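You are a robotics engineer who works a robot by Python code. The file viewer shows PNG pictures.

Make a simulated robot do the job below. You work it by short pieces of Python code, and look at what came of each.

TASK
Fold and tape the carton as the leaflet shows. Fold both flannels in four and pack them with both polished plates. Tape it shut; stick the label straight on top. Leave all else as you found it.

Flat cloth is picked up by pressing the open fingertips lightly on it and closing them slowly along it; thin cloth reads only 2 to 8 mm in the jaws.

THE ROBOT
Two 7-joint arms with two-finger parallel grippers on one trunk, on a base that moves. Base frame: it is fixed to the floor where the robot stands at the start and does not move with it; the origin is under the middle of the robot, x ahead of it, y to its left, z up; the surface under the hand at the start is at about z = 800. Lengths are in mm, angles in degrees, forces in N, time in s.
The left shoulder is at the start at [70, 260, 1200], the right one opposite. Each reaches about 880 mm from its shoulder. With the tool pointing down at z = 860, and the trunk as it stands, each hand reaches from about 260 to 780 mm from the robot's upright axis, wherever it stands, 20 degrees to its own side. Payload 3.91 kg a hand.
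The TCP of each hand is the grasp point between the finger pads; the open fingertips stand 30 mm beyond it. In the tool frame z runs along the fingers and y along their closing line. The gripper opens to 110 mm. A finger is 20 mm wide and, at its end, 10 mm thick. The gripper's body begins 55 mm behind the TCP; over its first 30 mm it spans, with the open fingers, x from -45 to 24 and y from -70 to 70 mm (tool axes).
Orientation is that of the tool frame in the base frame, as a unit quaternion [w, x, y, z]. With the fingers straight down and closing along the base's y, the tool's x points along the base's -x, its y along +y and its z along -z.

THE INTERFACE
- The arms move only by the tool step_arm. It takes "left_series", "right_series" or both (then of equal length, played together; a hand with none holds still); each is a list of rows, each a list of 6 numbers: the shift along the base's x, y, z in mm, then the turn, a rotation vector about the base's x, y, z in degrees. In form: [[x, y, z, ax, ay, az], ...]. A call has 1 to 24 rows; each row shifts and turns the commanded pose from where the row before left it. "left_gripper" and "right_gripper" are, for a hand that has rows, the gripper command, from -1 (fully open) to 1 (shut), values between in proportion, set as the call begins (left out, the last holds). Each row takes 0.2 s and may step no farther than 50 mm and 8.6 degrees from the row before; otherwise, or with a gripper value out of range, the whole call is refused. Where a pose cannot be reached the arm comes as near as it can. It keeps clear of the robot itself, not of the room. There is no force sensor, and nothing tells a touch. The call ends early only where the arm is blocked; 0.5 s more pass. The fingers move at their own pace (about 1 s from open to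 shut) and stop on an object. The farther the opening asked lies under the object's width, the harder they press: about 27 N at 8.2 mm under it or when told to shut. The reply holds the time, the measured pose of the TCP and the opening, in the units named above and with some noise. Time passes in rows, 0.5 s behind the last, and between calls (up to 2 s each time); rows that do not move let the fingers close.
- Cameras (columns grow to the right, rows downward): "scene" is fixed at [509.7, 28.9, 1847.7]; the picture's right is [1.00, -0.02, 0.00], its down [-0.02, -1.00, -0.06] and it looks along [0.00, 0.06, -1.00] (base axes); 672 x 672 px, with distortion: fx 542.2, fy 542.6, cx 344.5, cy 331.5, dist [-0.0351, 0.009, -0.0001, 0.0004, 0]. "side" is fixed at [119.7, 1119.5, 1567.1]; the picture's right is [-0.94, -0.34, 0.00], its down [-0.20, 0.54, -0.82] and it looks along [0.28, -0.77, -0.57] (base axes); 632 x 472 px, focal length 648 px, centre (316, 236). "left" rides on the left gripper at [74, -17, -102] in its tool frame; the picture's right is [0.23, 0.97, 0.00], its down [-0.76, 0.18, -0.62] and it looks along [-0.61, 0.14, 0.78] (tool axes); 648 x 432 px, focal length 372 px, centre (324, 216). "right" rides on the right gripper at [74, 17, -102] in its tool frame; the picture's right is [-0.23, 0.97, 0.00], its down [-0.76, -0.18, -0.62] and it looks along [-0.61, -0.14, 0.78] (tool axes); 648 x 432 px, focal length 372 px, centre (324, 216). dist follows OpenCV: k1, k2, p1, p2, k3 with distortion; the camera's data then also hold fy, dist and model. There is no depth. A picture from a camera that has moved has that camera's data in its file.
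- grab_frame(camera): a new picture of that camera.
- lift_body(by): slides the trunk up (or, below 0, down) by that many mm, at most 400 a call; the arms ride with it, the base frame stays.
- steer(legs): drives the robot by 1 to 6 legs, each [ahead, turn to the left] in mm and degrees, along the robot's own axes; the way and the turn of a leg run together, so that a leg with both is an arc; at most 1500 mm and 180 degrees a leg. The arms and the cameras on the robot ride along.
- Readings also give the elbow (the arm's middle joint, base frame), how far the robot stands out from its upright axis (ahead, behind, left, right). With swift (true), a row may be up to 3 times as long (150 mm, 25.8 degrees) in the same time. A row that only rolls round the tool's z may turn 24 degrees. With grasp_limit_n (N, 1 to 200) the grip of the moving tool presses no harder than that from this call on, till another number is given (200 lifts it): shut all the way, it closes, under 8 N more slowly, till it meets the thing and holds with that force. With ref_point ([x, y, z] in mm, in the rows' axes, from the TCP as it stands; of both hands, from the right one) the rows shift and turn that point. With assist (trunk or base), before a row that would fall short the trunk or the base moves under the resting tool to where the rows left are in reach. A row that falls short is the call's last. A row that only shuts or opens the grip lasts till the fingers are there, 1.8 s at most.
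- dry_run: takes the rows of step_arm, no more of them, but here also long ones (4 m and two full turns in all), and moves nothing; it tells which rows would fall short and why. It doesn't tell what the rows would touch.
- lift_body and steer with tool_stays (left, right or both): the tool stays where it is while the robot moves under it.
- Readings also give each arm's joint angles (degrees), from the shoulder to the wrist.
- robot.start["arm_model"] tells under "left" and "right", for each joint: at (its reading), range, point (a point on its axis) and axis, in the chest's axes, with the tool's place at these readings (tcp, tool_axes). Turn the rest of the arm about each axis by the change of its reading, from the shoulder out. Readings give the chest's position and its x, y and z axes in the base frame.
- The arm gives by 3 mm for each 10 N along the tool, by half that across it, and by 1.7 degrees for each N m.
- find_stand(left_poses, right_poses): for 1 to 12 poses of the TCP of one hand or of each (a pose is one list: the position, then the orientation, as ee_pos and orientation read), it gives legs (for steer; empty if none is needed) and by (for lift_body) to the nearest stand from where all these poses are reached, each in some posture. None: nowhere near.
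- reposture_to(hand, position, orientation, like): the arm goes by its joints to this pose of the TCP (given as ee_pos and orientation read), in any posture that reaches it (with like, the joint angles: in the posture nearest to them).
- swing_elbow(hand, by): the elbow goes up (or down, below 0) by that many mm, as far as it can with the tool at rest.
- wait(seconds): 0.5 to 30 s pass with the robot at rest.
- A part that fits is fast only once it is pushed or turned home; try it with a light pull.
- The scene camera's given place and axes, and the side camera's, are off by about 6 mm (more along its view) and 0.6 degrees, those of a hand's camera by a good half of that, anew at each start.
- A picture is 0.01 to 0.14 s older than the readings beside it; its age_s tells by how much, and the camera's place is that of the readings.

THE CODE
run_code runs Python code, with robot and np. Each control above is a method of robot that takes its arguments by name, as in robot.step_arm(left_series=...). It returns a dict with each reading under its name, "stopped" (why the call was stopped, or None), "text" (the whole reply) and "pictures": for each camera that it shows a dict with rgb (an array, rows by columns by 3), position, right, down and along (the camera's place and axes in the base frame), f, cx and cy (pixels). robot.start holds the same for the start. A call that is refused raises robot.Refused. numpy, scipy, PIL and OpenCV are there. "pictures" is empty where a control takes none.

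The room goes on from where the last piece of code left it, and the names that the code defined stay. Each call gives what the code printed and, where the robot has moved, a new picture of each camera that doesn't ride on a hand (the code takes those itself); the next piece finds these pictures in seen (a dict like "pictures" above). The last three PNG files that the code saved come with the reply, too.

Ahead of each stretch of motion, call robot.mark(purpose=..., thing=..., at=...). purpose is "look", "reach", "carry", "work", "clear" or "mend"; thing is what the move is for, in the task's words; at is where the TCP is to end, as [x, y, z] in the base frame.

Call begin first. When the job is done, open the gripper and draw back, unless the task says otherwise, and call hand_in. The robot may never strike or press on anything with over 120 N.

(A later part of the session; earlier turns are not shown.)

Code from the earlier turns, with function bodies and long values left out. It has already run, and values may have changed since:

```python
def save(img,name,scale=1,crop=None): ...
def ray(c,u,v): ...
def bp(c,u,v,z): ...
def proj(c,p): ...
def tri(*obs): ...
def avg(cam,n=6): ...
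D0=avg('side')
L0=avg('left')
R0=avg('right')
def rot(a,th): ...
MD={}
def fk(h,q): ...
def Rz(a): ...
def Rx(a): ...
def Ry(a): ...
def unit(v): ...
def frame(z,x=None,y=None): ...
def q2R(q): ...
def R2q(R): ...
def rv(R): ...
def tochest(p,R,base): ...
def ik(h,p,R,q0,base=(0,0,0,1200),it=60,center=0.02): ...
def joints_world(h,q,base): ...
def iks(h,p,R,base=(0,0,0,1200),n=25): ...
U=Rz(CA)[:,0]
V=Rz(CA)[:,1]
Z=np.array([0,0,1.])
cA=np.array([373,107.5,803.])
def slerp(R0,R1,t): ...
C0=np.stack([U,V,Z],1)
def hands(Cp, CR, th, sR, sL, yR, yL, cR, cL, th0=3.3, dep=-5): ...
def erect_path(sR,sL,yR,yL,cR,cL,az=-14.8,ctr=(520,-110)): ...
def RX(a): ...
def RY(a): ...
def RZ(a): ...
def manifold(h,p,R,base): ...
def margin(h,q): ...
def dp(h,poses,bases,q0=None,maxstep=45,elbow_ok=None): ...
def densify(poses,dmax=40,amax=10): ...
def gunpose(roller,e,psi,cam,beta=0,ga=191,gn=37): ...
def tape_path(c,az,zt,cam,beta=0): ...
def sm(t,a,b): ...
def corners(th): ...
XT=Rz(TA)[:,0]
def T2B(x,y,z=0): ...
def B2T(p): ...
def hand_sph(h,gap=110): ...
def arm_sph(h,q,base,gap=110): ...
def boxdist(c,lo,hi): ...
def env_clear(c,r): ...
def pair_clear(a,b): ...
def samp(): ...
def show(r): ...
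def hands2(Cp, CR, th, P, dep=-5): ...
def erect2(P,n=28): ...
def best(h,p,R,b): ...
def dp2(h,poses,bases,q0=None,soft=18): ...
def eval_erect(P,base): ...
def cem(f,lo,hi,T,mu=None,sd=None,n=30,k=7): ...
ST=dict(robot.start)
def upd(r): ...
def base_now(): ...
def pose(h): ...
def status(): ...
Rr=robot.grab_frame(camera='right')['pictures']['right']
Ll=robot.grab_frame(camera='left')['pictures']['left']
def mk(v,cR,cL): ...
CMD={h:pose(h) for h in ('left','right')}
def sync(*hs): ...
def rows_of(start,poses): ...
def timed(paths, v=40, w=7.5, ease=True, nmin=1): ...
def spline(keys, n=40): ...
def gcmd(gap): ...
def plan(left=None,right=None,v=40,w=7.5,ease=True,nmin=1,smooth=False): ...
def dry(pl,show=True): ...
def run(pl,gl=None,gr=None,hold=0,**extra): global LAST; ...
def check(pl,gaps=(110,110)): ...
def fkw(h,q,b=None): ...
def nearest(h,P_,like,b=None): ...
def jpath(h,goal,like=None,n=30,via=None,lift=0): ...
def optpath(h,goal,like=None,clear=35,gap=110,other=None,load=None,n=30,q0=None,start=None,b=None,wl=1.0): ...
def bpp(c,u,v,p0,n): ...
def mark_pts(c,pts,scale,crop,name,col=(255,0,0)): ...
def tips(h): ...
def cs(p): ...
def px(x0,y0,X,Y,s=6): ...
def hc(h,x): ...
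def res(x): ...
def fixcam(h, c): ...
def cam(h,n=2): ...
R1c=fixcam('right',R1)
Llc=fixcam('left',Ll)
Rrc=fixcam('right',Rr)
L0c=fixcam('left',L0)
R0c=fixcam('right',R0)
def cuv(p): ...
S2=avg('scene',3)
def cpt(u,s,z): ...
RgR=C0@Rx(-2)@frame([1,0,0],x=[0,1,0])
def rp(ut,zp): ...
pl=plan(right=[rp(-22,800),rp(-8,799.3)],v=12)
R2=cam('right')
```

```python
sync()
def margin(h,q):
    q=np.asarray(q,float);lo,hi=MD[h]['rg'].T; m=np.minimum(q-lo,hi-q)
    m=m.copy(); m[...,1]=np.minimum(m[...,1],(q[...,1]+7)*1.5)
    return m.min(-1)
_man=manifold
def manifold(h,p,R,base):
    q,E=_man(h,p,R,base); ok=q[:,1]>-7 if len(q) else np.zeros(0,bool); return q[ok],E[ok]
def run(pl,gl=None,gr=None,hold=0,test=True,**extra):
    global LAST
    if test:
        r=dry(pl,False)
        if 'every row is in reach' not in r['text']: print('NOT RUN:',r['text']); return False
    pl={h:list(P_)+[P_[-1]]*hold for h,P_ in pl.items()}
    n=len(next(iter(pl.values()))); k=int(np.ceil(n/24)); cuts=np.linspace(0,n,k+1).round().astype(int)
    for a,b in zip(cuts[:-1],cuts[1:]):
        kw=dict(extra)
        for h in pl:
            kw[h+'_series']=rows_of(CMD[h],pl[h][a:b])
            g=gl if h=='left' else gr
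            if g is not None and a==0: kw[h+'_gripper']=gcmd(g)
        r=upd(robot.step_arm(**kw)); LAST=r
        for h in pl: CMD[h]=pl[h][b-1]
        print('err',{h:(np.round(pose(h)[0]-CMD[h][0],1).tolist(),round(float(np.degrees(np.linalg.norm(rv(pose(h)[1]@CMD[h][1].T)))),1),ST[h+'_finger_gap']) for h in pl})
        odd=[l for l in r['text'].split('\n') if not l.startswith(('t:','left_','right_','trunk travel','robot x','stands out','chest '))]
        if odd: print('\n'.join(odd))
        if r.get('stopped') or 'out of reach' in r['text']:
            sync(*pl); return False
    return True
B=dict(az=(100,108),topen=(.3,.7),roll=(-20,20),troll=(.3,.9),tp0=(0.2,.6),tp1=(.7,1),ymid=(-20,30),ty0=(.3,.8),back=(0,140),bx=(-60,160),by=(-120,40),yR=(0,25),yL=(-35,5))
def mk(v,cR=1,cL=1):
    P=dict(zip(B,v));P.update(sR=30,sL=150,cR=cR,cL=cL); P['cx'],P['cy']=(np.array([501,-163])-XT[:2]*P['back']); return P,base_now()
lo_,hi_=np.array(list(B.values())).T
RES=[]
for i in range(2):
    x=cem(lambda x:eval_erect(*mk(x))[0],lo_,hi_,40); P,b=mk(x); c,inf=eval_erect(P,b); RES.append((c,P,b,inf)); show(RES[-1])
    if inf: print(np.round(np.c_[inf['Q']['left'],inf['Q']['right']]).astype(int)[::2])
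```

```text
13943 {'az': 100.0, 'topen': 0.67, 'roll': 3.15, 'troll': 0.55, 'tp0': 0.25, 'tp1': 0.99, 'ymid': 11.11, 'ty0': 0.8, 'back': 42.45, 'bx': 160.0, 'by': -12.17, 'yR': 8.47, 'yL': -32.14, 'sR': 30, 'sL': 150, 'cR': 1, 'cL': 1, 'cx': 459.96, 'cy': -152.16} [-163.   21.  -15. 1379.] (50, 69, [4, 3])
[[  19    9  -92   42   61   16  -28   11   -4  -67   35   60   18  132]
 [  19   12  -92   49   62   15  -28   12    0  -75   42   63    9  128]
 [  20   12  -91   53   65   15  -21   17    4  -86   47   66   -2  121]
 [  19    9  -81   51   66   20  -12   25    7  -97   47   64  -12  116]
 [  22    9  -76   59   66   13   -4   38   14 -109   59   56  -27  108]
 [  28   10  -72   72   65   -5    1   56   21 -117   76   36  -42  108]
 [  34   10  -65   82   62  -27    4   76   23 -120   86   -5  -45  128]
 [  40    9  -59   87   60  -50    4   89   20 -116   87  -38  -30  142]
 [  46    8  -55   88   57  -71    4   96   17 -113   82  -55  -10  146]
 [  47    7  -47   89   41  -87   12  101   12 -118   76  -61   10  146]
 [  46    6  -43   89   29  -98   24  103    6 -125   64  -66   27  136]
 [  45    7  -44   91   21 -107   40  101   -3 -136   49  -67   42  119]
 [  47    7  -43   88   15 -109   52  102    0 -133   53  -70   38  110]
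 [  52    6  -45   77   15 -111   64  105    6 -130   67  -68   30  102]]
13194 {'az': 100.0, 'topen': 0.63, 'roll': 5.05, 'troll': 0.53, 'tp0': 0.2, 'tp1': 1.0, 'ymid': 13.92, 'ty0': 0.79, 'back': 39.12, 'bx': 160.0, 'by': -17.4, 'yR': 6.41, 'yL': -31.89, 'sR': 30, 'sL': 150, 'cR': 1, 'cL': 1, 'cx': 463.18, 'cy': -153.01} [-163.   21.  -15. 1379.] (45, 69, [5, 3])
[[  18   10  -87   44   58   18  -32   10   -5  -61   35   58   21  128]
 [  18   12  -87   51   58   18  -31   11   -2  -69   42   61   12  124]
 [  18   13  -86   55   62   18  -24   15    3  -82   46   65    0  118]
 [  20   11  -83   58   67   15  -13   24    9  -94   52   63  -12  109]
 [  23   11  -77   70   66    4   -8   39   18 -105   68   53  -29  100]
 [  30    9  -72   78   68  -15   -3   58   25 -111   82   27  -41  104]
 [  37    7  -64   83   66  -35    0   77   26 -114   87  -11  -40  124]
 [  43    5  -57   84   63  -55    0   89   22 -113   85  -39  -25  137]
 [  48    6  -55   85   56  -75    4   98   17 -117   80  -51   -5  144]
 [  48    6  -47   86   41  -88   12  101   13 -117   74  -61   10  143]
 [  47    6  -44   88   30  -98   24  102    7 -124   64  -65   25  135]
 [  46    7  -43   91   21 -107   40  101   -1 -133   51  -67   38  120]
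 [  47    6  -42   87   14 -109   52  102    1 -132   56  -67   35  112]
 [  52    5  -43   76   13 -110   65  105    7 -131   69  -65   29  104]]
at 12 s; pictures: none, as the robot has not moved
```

```python
YR=10
RgR=C0@Rx(-2)@frame(Rz(YR)[:,0],x=[0,1,0])
def rp(ut,zp): return (cpt(ut,296,zp)-RgR@[-9.5,11.8,29.7],RgR)
print(rp(26,815.5)[0],cuv(rp(26,815.5)[0]))
pl=plan(right=[rp(-22,800),rp(-8,799.3)],v=12); 
pl['right']+=[rp(-2,799.3),rp(2.5,799.3),rp(5.5,799.5),rp(7,800),rp(7,803),rp(7,806),rp(8,808),rp(11,808.5)]
dry(pl); pl2={'right':pl['right']+[rp(27,815.5)]}; dry(pl2)
for P_ in (CMD['right'],rp(7,800)):
    q,E=manifold('right',*P_,base_now()); i=np.argsort(q[:,1]); print(np.c_[q,E][i][::3])
```

```text
[ 300.5 -175.6  803.6] [ -4.9 292.2 803.6]
every row is in reach
every row is in reach
[]
[[  11.    -7.   -66.8   23.7   63.1   24.   140.   -63.  -197.6 1016.2]
 [  -0.1   -6.   -28.2   48.8   21.4   37.7   96.  -122.5 -202.7 1004.4]
 [   0.7   -5.4  -31.8   47.8   26.    37.   100.  -119.1 -206.  1004.3]
 [   8.5   -4.8  -59.3   32.5   56.3   27.5  130.3  -78.3 -210.1 1010.9]
 [   2.7   -4.4  -40.    44.7   35.9   35.   108.9 -109.3 -211.6 1005. ]
 [   3.5   -4.2  -42.8   43.4   39.1   34.2  112.  -105.4 -212.9 1005.5]
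 [   4.9   -4.   -47.6   40.9   44.4   32.5  117.2  -98.2 -214.  1006.5]]
at 12 s; pictures: scene, side
```

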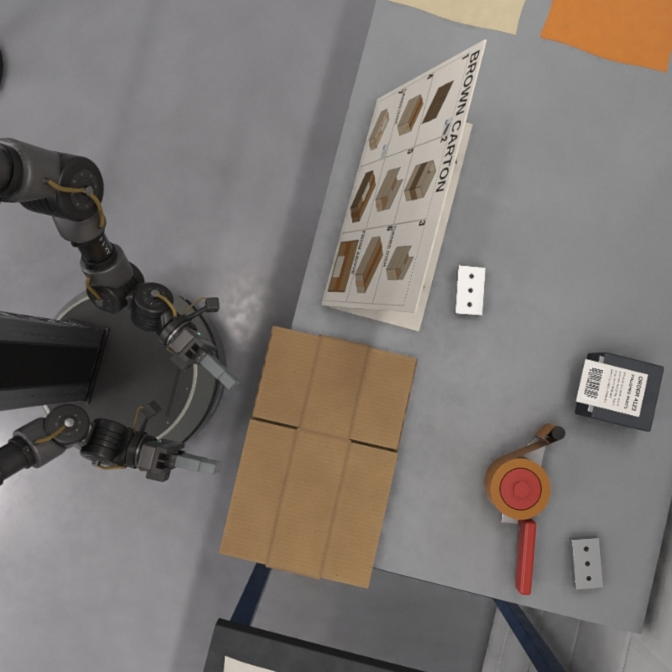

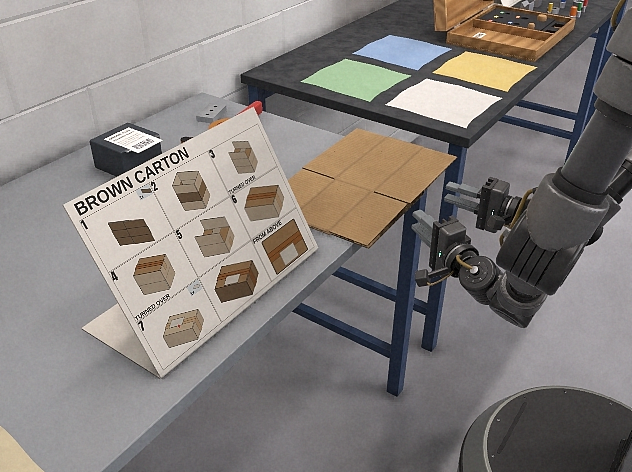

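```python
robot.mark(purpose='reach',thing='carton',at=rp(27,815.5)[0].tolist())
ok=run(plan(right=[rp(-22,800),rp(-14,799.3)],v=12))
e=pose('right')[0]-CMD['right'][0]
if ok and np.linalg.norm(e)<1.5:
    run({'right':[rp(-7,799.3),rp(-1,799.3),rp(3,799.3),rp(5.5,799.5),rp(7,800),rp(7,803),rp(7,806),rp(8,808),rp(11,808.5)]})
R2=cam('right'); save(R2,'r.png',4,(220,0,440,260)); status()
```

```text
err {'right': ([-0.2, -0.2, 0.3], 0.5, 22.0)}
right joints allow a turn about the tool's z of: [90.0, -100.0]
err {'right': ([-0.6, -0.2, 0.0], 0.4, 22.0)}
right joints allow a turn about the tool's z of: [90.0, -120.0]
left [282.4  12.  816.9] z [0.73, -0.69, 0.02] x [0.69, 0.73, -0.05] gap 22.2 q [13, 17, -91, 57, 64, 14, -36]
right [ 285.3 -172.3  796.6] z [1.0, -0.06, -0.01] x [0.06, 1.0, -0.03] gap 22.0 q [5, -2, -51, 44, 46, 28, 118]
base [-163.1, 20.9, -14.9, 1379.4] t 15.7
at 16 s; pictures: scene, side, r.png
```

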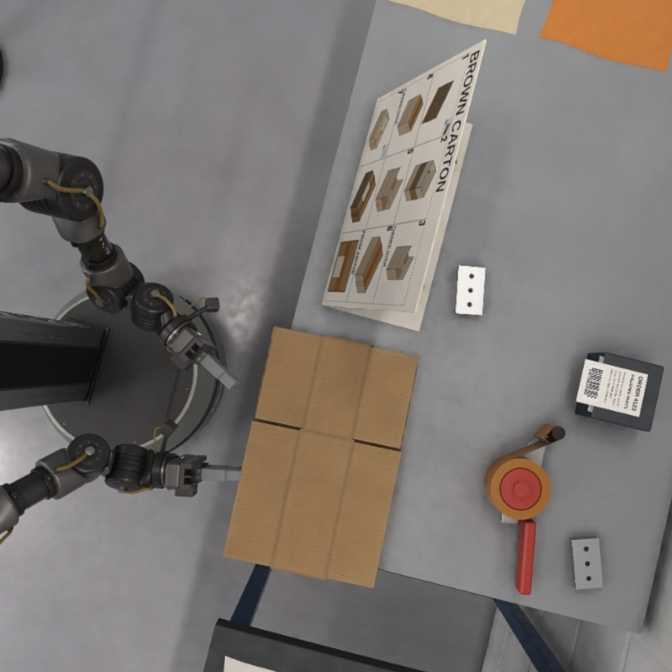

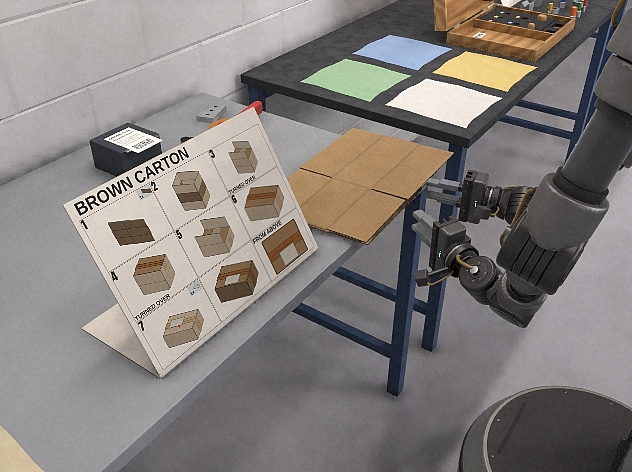

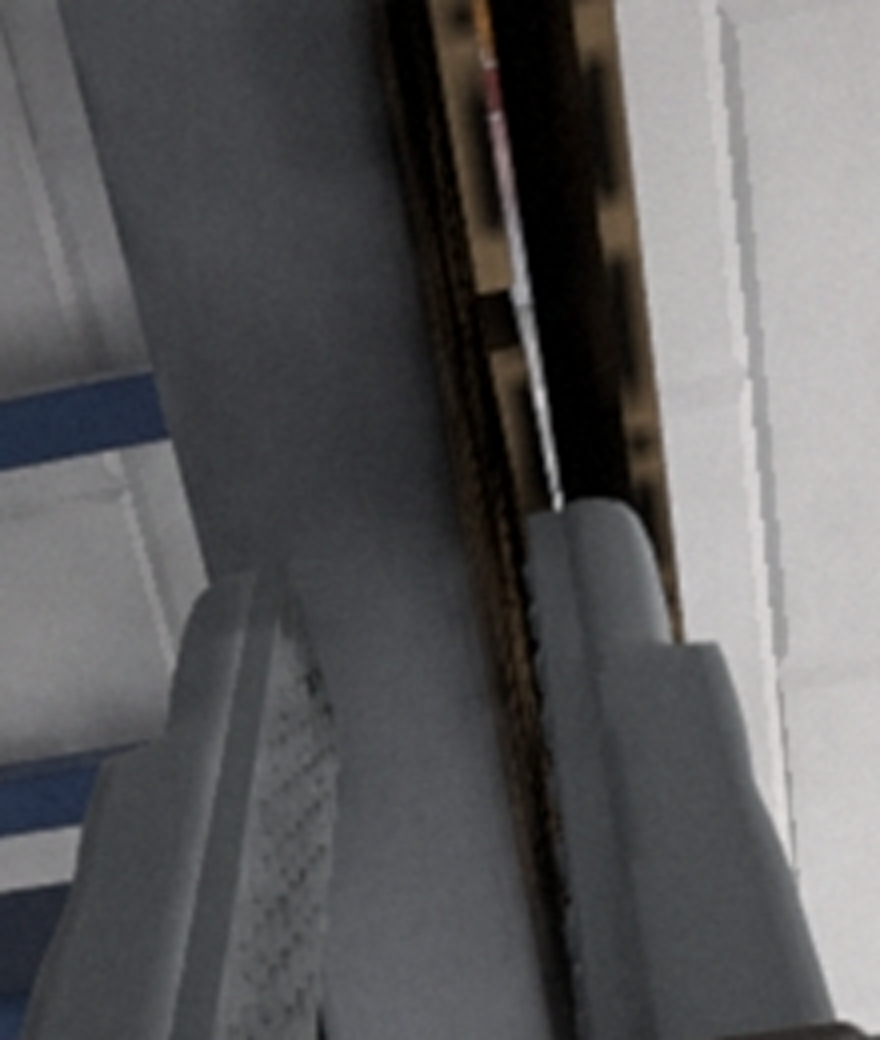

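```python
L2=cam('left'); save(L2,'l.png',6,(230,0,400,200))
S3=avg('scene',3);D3=avg('side',3); save(D3,'d2.png',7,(320,150,470,260))
def refine(c,u,v): return u,v
save(np.concatenate([S2['rgb'][310:600,210:430],S3['rgb'][310:600,210:430]],1),'s1.png',3)
```

```text
at 16 s; pictures: l.png, d2.png, s1.png
```

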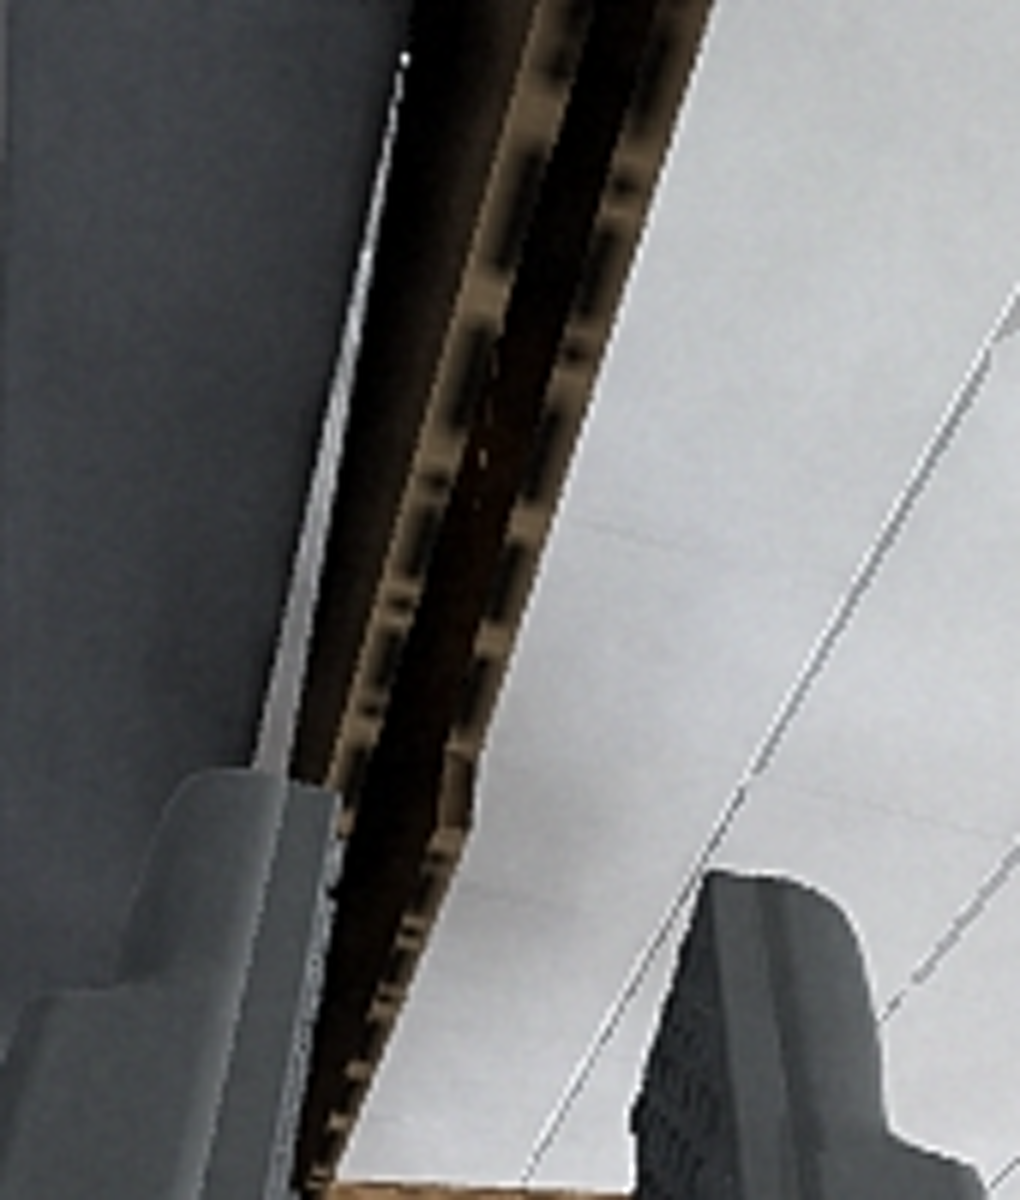

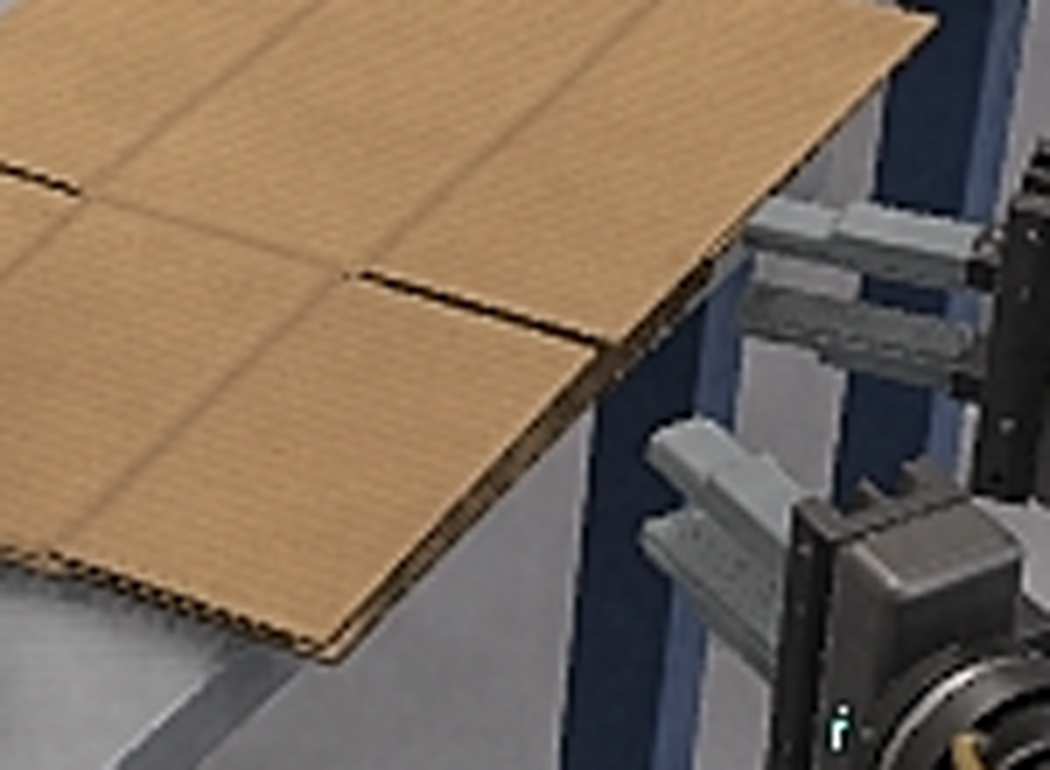

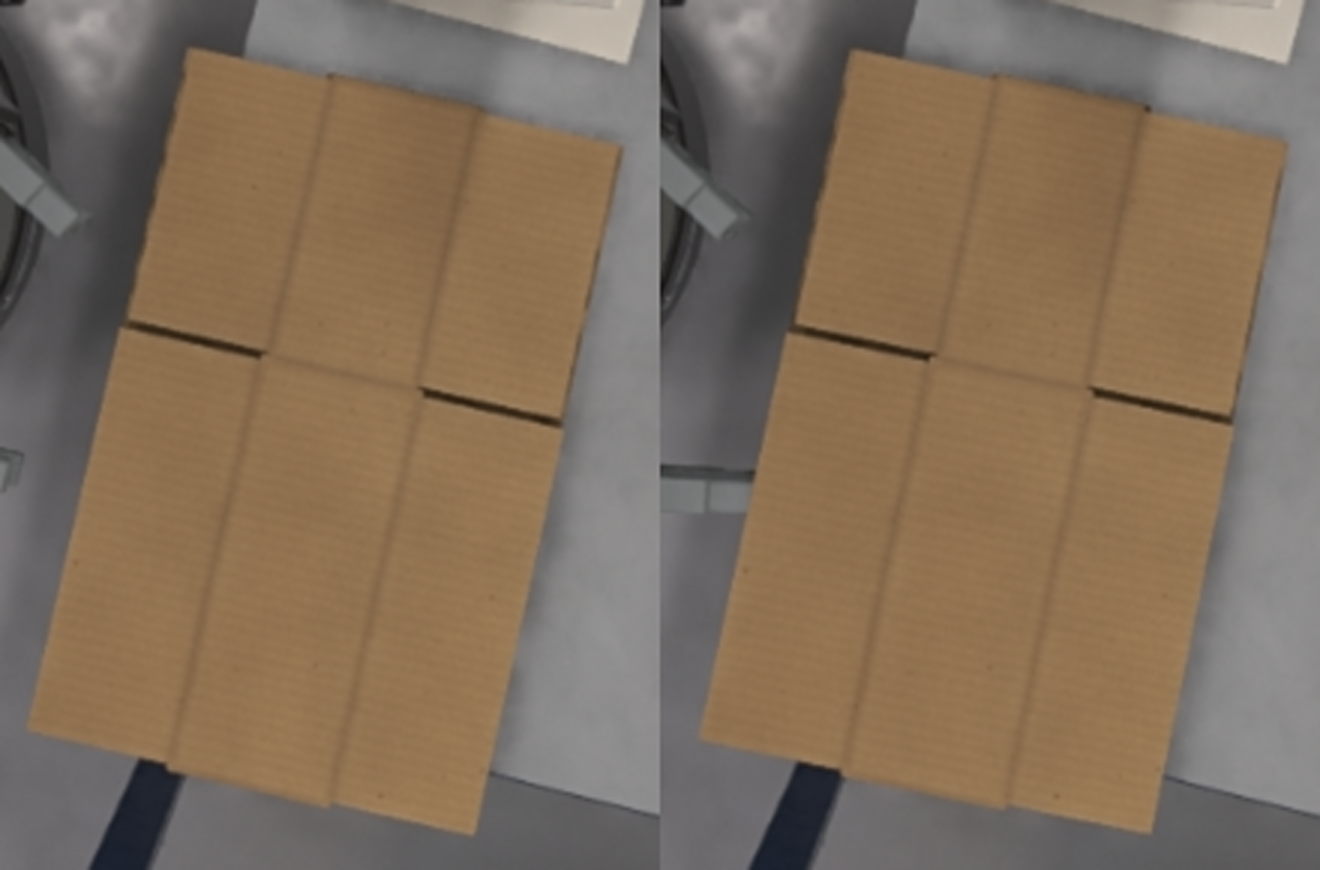

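```python
RgL=C0@Rx(-0.7)@frame(Rz(-20)[:,0],x=[0,1,0])
def lp(ut,s,z,R=None):
    R=RgL if R is None else R
    return (cpt(ut,s,z)-R@[9.5,0,29.7],R)
robot.mark(purpose='mend',thing='carton',at=lp(27,80,810.5)[0].tolist())
pl=plan(left=[lp(-25,72,811.5),lp(0,74,811),lp(27,80,810.5)],v=20,smooth=True)
if run(pl,gl=26):
    run({'left':[lp(27,80,810.5)]},gl=0)
    L2=cam('left');R2=cam('right')
    save(np.concatenate([L2['rgb'][0:260,220:440],R2['rgb'][0:260,220:440]],1),'lr.png',3); status()
```

```text
err {'left': ([0.9, -0.2, -0.5], 0.4, 26.2)}
left joints allow a turn about the tool's z of: [170.0, -290.0]
err {'left': ([-0.0, 0.1, -0.3], 0.2, 8.9)}
left joints allow a turn about the tool's z of: [170.0, -290.0]
left [350.7  31.9 810.2] z [0.83, -0.55, 0.01] x [0.55, 0.83, -0.01] gap 8.9 q [15, 13, -86, 46, 64, 11, -33]
right [ 285.3 -172.1  796.6] z [1.0, -0.06, -0.01] x [0.06, 1.0, -0.03] gap 22.0 q [5, -2, -51, 44, 46, 28, 118]
base [-163.0, 21.1, -14.9, 1379.0] t 18.2
at 18 s; pictures: scene, side, lr.png
```

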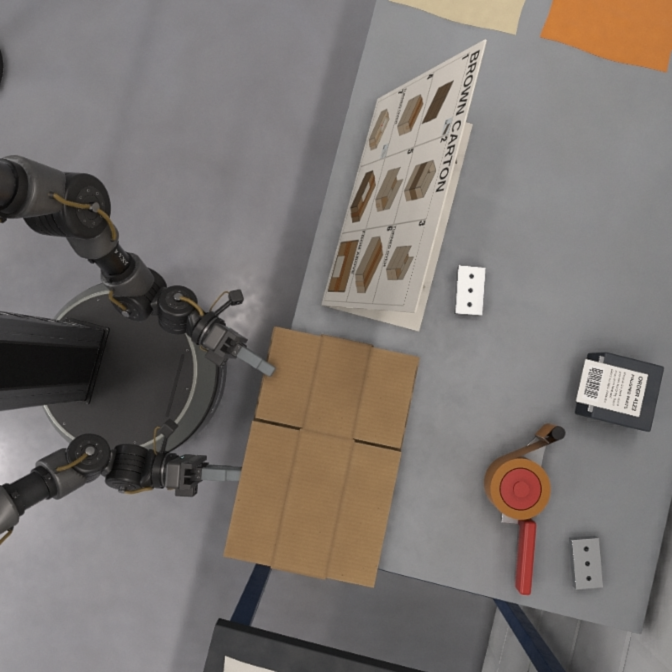

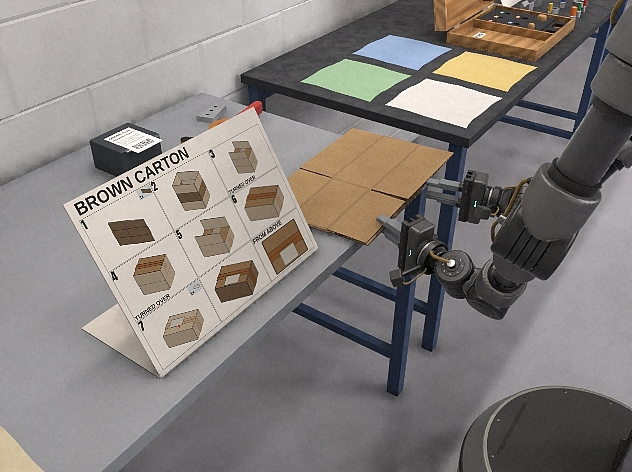

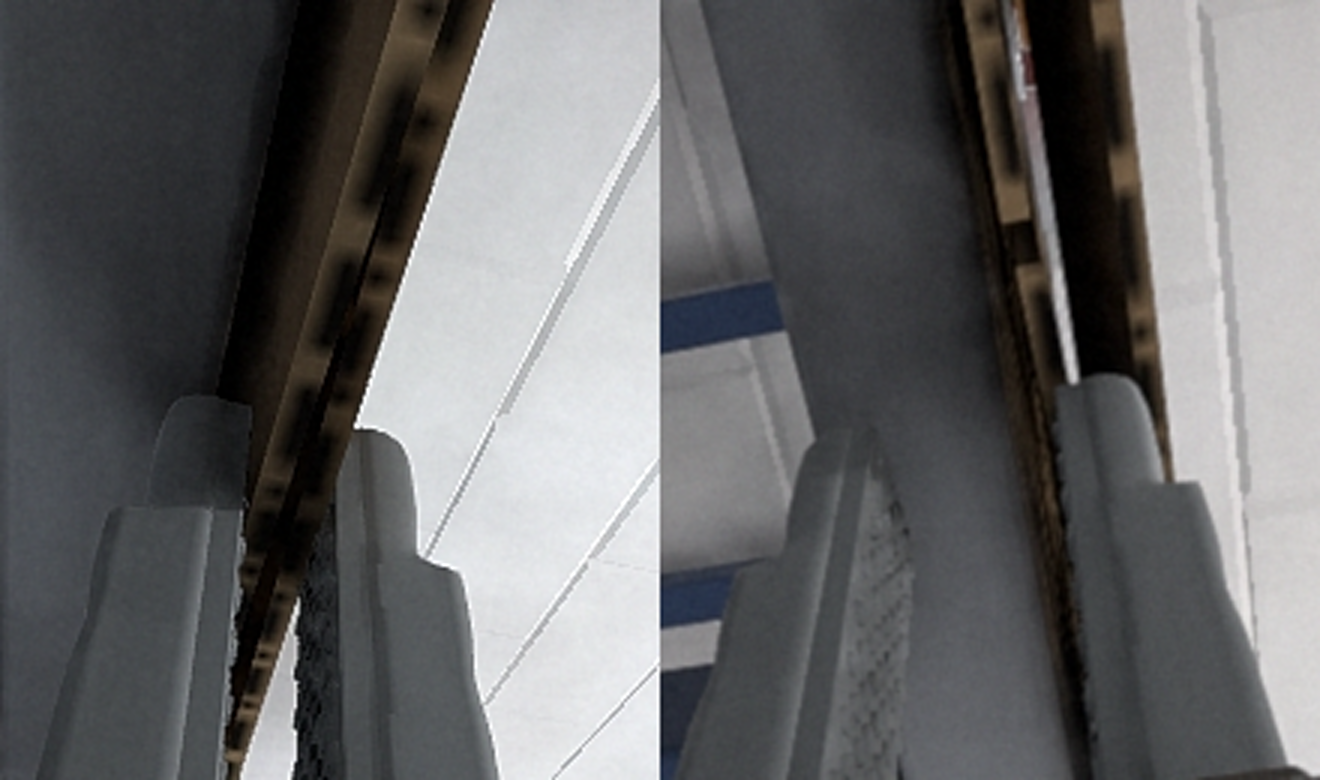

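```python
robot.mark(purpose='work',thing='carton',at=rp(11.5,815)[0].tolist())
run(plan(left=lp(27,80,807.5),right=rp(11.5,815),v=2.5))
R2=cam('right'); save(R2,'r.png',4,(220,0,440,260)); status()
```

```text
err {'left': ([0.7, -0.0, 0.2], 0.8, 8.7), 'right': ([-0.8, 0.4, -0.6], 0.6, 21.9)}
left joints allow a turn about the tool's z of: [170.0, -300.0]
right joints allow a turn about the tool's z of: [90.0, -340.0]
left [351.4  31.8 807.7] z [0.83, -0.55, 0.02] x [0.55, 0.83, -0.01] gap 8.7 q [15, 12, -84, 43, 64, 13, -31]
right [ 285.6 -171.9  802.5] z [1.0, -0.06, -0.01] x [0.06, 1.0, -0.03] gap 21.9 q [5, -1, -52, 48, 46, 26, 117]
base [-163.2, 21.1, -14.9, 1379.0] t 19.3
at 19 s; pictures: scene, side, r.png
```

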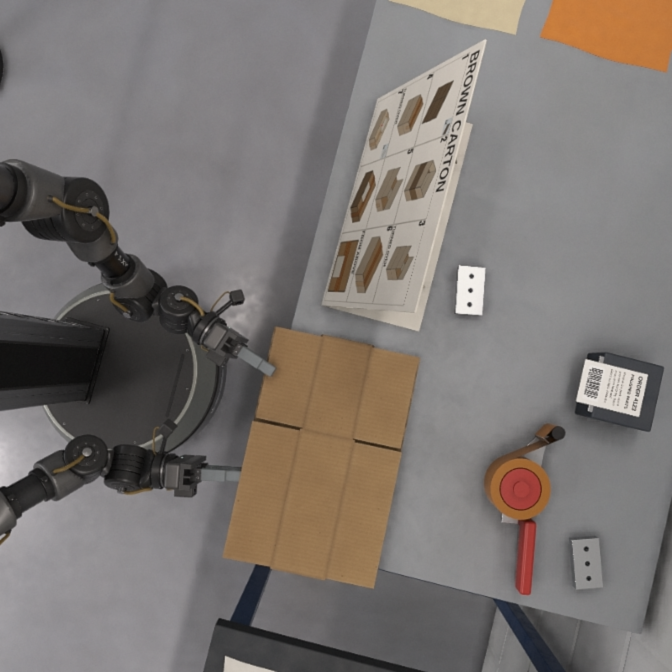

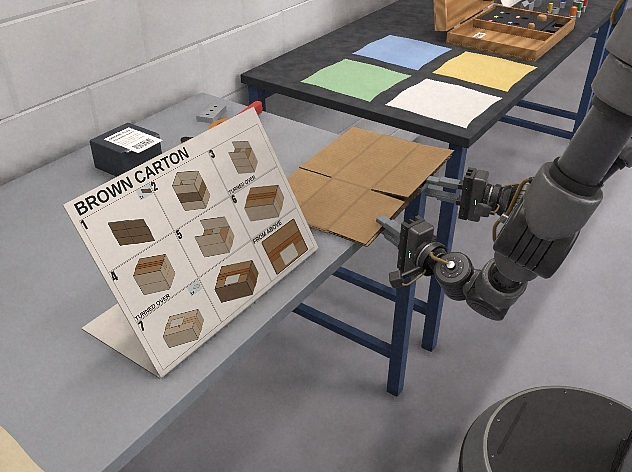

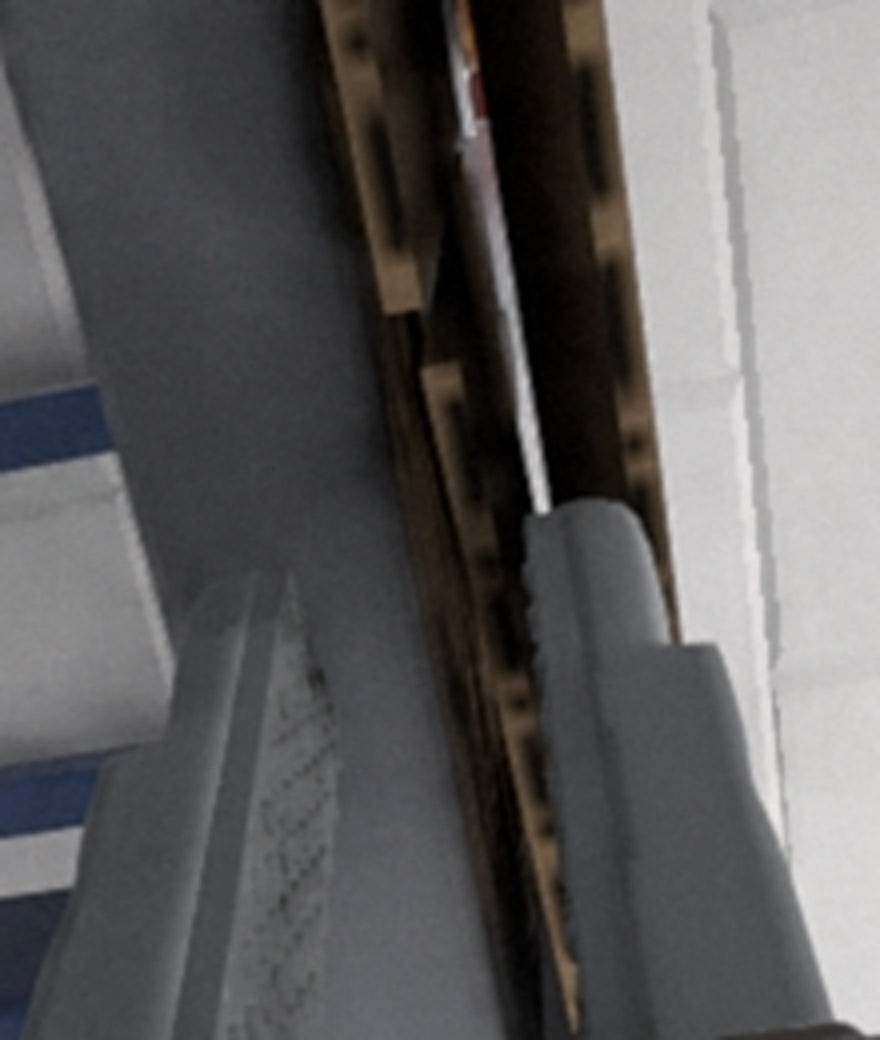

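```python
robot.mark(purpose='reach',thing='carton',at=rp(27,819)[0].tolist())
run(plan(left=[lp(24,80,807.5),lp(17.5,80,808)],right=[rp(17,815.5),rp(27,819)],v=4))
R2=cam('right'); save(R2,'r.png',4,(220,0,440,260))
run({'right':[rp(27,819.5)]},gr=0)
R3=cam('right');L3=cam('left'); save(np.concatenate([L3['rgb'][0:260,220:440],R3['rgb'][0:260,220:440]],1),'lr.png',3); status()
```

```text
err {'left': ([1.3, -0.6, 0.3], 1.2, 8.9), 'right': ([-1.5, 0.5, -0.5], 0.4, 21.7)}
left joints allow a turn about the tool's z of: [170.0, -290.0]
right joints allow a turn about the tool's z of: [90.0, -350.0]
err {'right': ([-0.7, 0.8, -0.1], 0.5, 2.7)}
right joints allow a turn about the tool's z of: [90.0, -350.0]
left [342.1  34.  807.8] z [0.84, -0.54, 0.01] x [0.54, 0.84, -0.01] gap 8.9 q [14, 13, -85, 46, 65, 11, -33]
right [ 300.8 -175.1  807.5] z [1.0, -0.06, -0.01] x [0.06, 1.0, -0.03] gap 2.7 q [6, -1, -51, 47, 45, 25, 117]
base [-163.1, 21.2, -14.9, 1379.0] t 21.5
at 22 s; pictures: scene, side, r.png, lr.png
```

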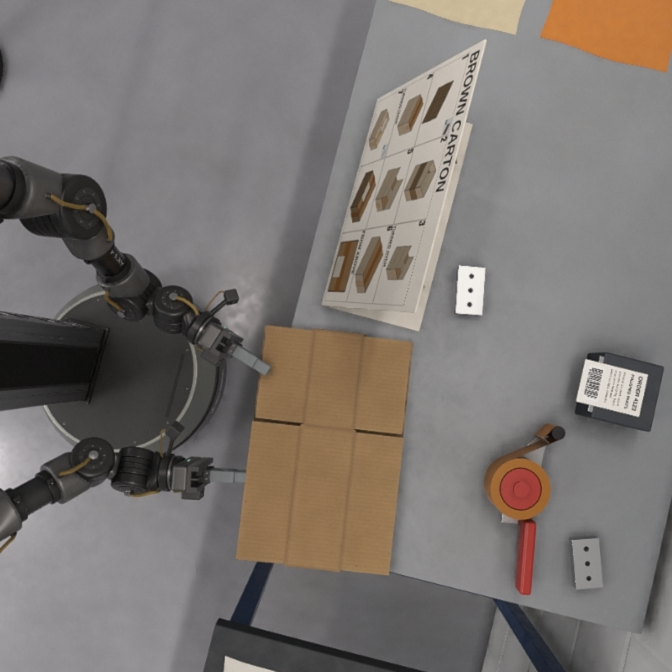

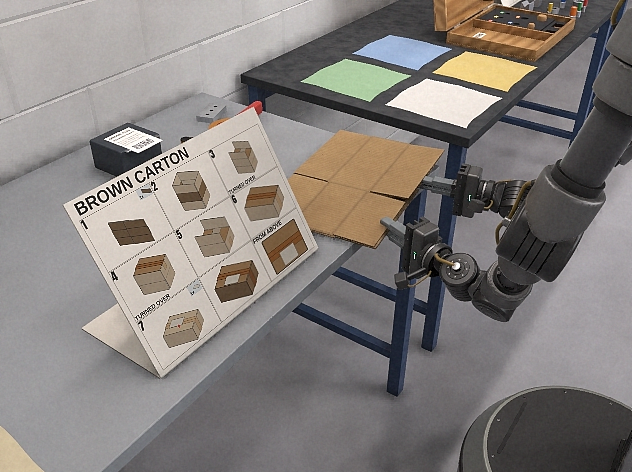

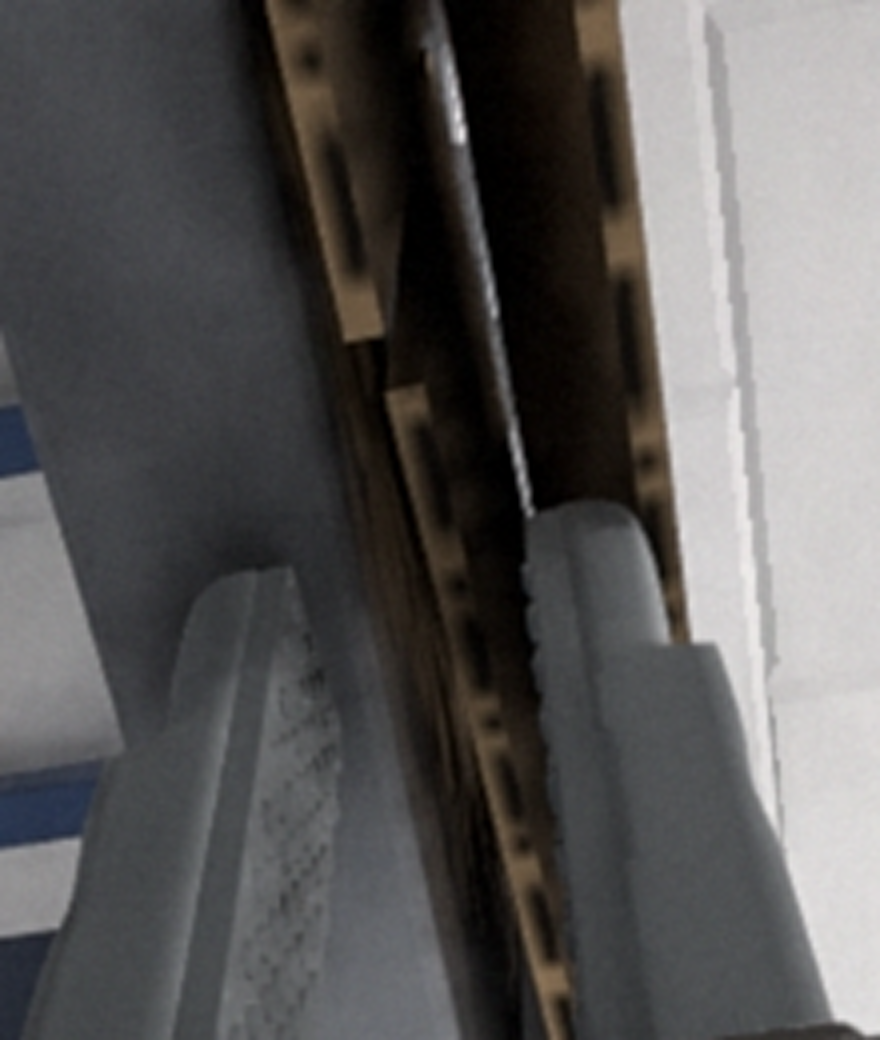

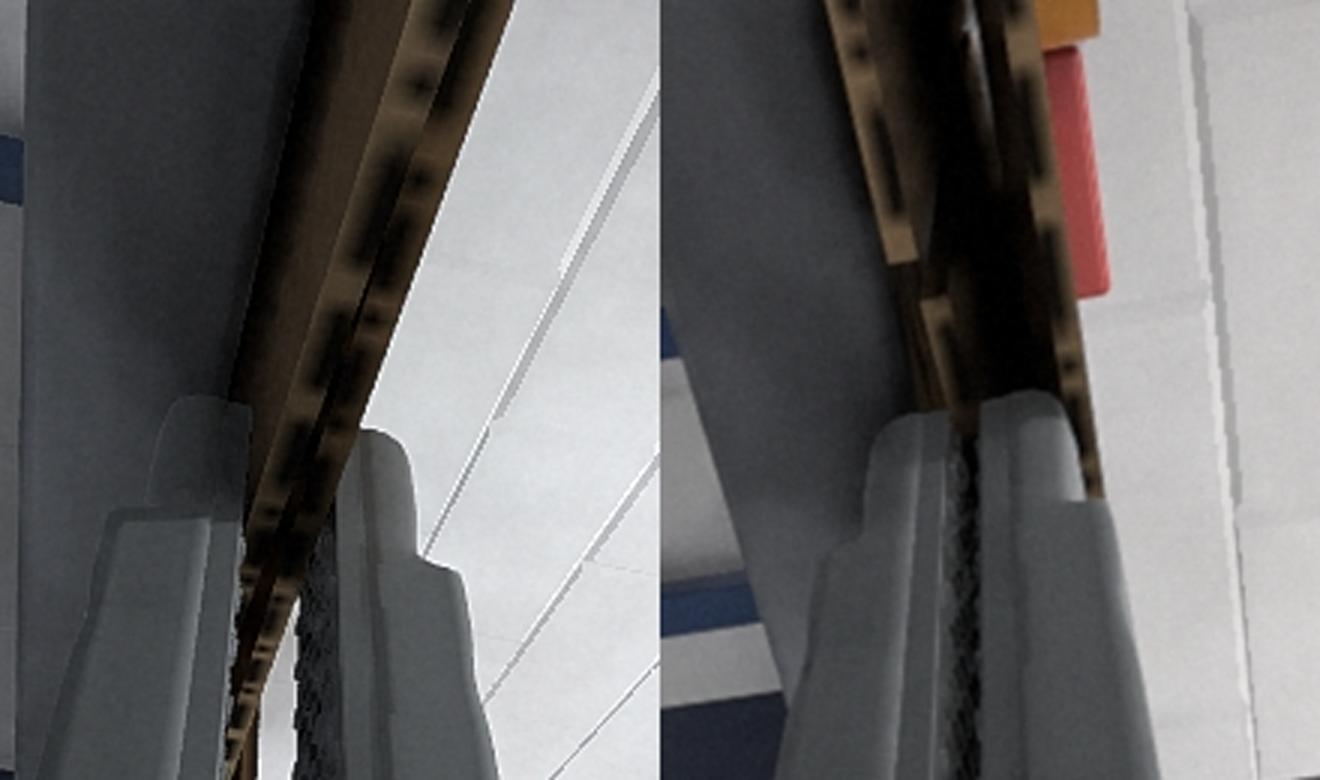

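```python
def fixscene(c):
    c=dict(c); c['cx']=344.5-2.4; c['cy']=331.5-2.3; return c
S4=fixscene(avg('scene',3))
p,R=pose('right'); pts=[p+R@[sx*10,8,z] for sx in(-1,1) for z in (30,0,-20)]
p,R=pose('left'); pts+=[p+R@[sx*10,12,z] for sx in(-1,1) for z in (30,0,-20)]
mark_pts(S4,pts,8,(200,340,320,500),'s1.png'); save(R3,'r.png',6,(260,60,400,280))
```

```text
at 22 s; pictures: s1.png, r.png
```

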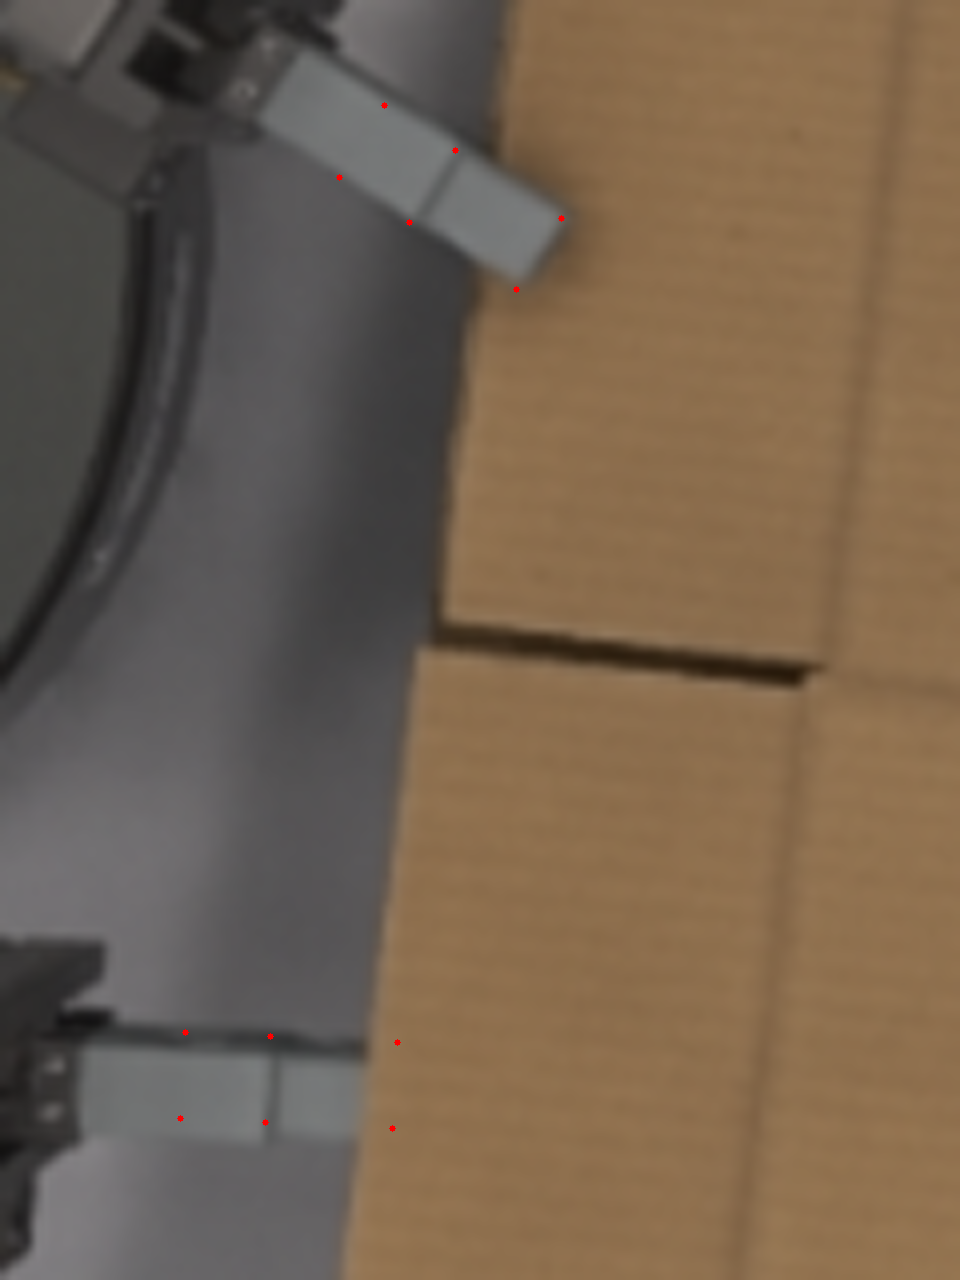

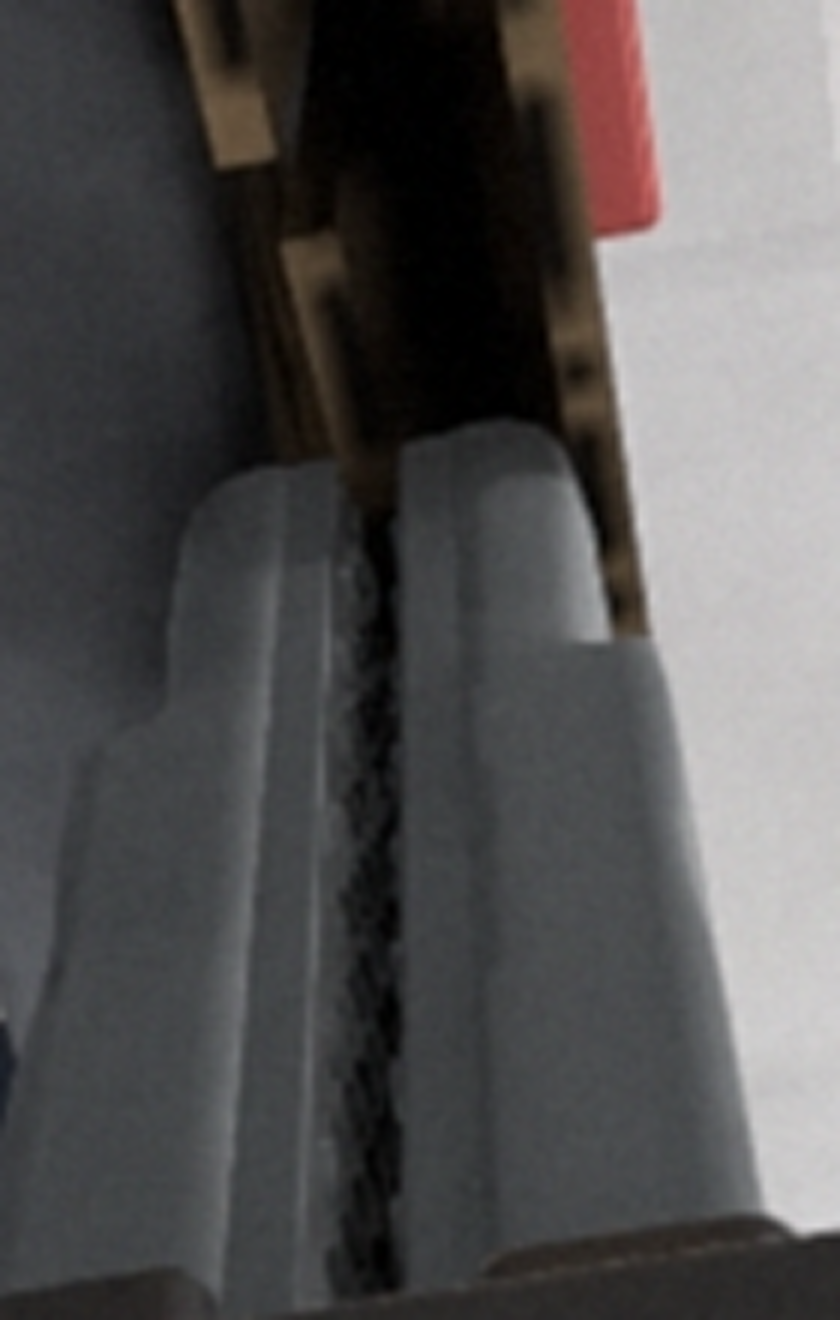

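```python
CA2=-6.8;U2=Rz(CA2)[:,0];V2=Rz(CA2)[:,1]
def off(h,d,R=None): return (CMD[h][0]+np.asarray(d,float),CMD[h][1] if R is None else R@CMD[h][1])
robot.mark(purpose='mend',thing='carton',at=(CMD['right'][0]-U2*8).tolist())
ok=run(plan(left=off('left',-U2*27-V2*8+Z*1),right=off('right',-U2*27-V2*8+Z*1),v=10))
if ok:
    p0,R_=CMD['right']
    path=[(p0-Z*1.5,R_)]*2+[(p0-Z*1.5+U2*a-V2*b,R_) for a,b in [(1,7),(3,17),(5.5,28),(8,38),(9.5,42),(11,38),(13.5,28),(16,17),(18,6),(19.5,-3),(20,-7)]]
    run({'right':path},gr=12)
    S4=fixscene(avg('scene',3))
    p,R=pose('right'); pts=[p+R@[sx*10,8,z] for sx in(-1,1) for z in (30,0,-20)]
    mark_pts(S4,pts,6,(180,340,320,500),'s1.png'); save(cam('right'),'r.png',4,(220,0,440,260)); status()
```

```text
err {'left': ([0.7, -0.5, 0.0], 0.5, 8.7), 'right': ([-0.7, 0.3, 0.1], 0.6, 2.5)}
left joints allow a turn about the tool's z of: [150.0, -290.0]
right joints allow a turn about the tool's z of: [90.0, -340.0]
err {'right': ([-0.5, -0.1, -0.7], 0.5, 11.0)}
right joints allow a turn about the tool's z of: [90.0, -350.0]
left [314.2  29.5 809.4] z [0.84, -0.55, 0.01] x [0.55, 0.84, -0.02] gap 8.9 q [12, 13, -86, 50, 67, 10, -36]
right [ 293.9 -176.1  806.4] z [1.0, -0.07, -0.01] x [0.06, 1.0, -0.03] gap 11.0 q [5, -1, -52, 48, 46, 26, 117]
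base [-163.1, 20.9, -14.9, 1379.2] t 26.0
at 26 s; pictures: scene, side, s1.png, r.png
```

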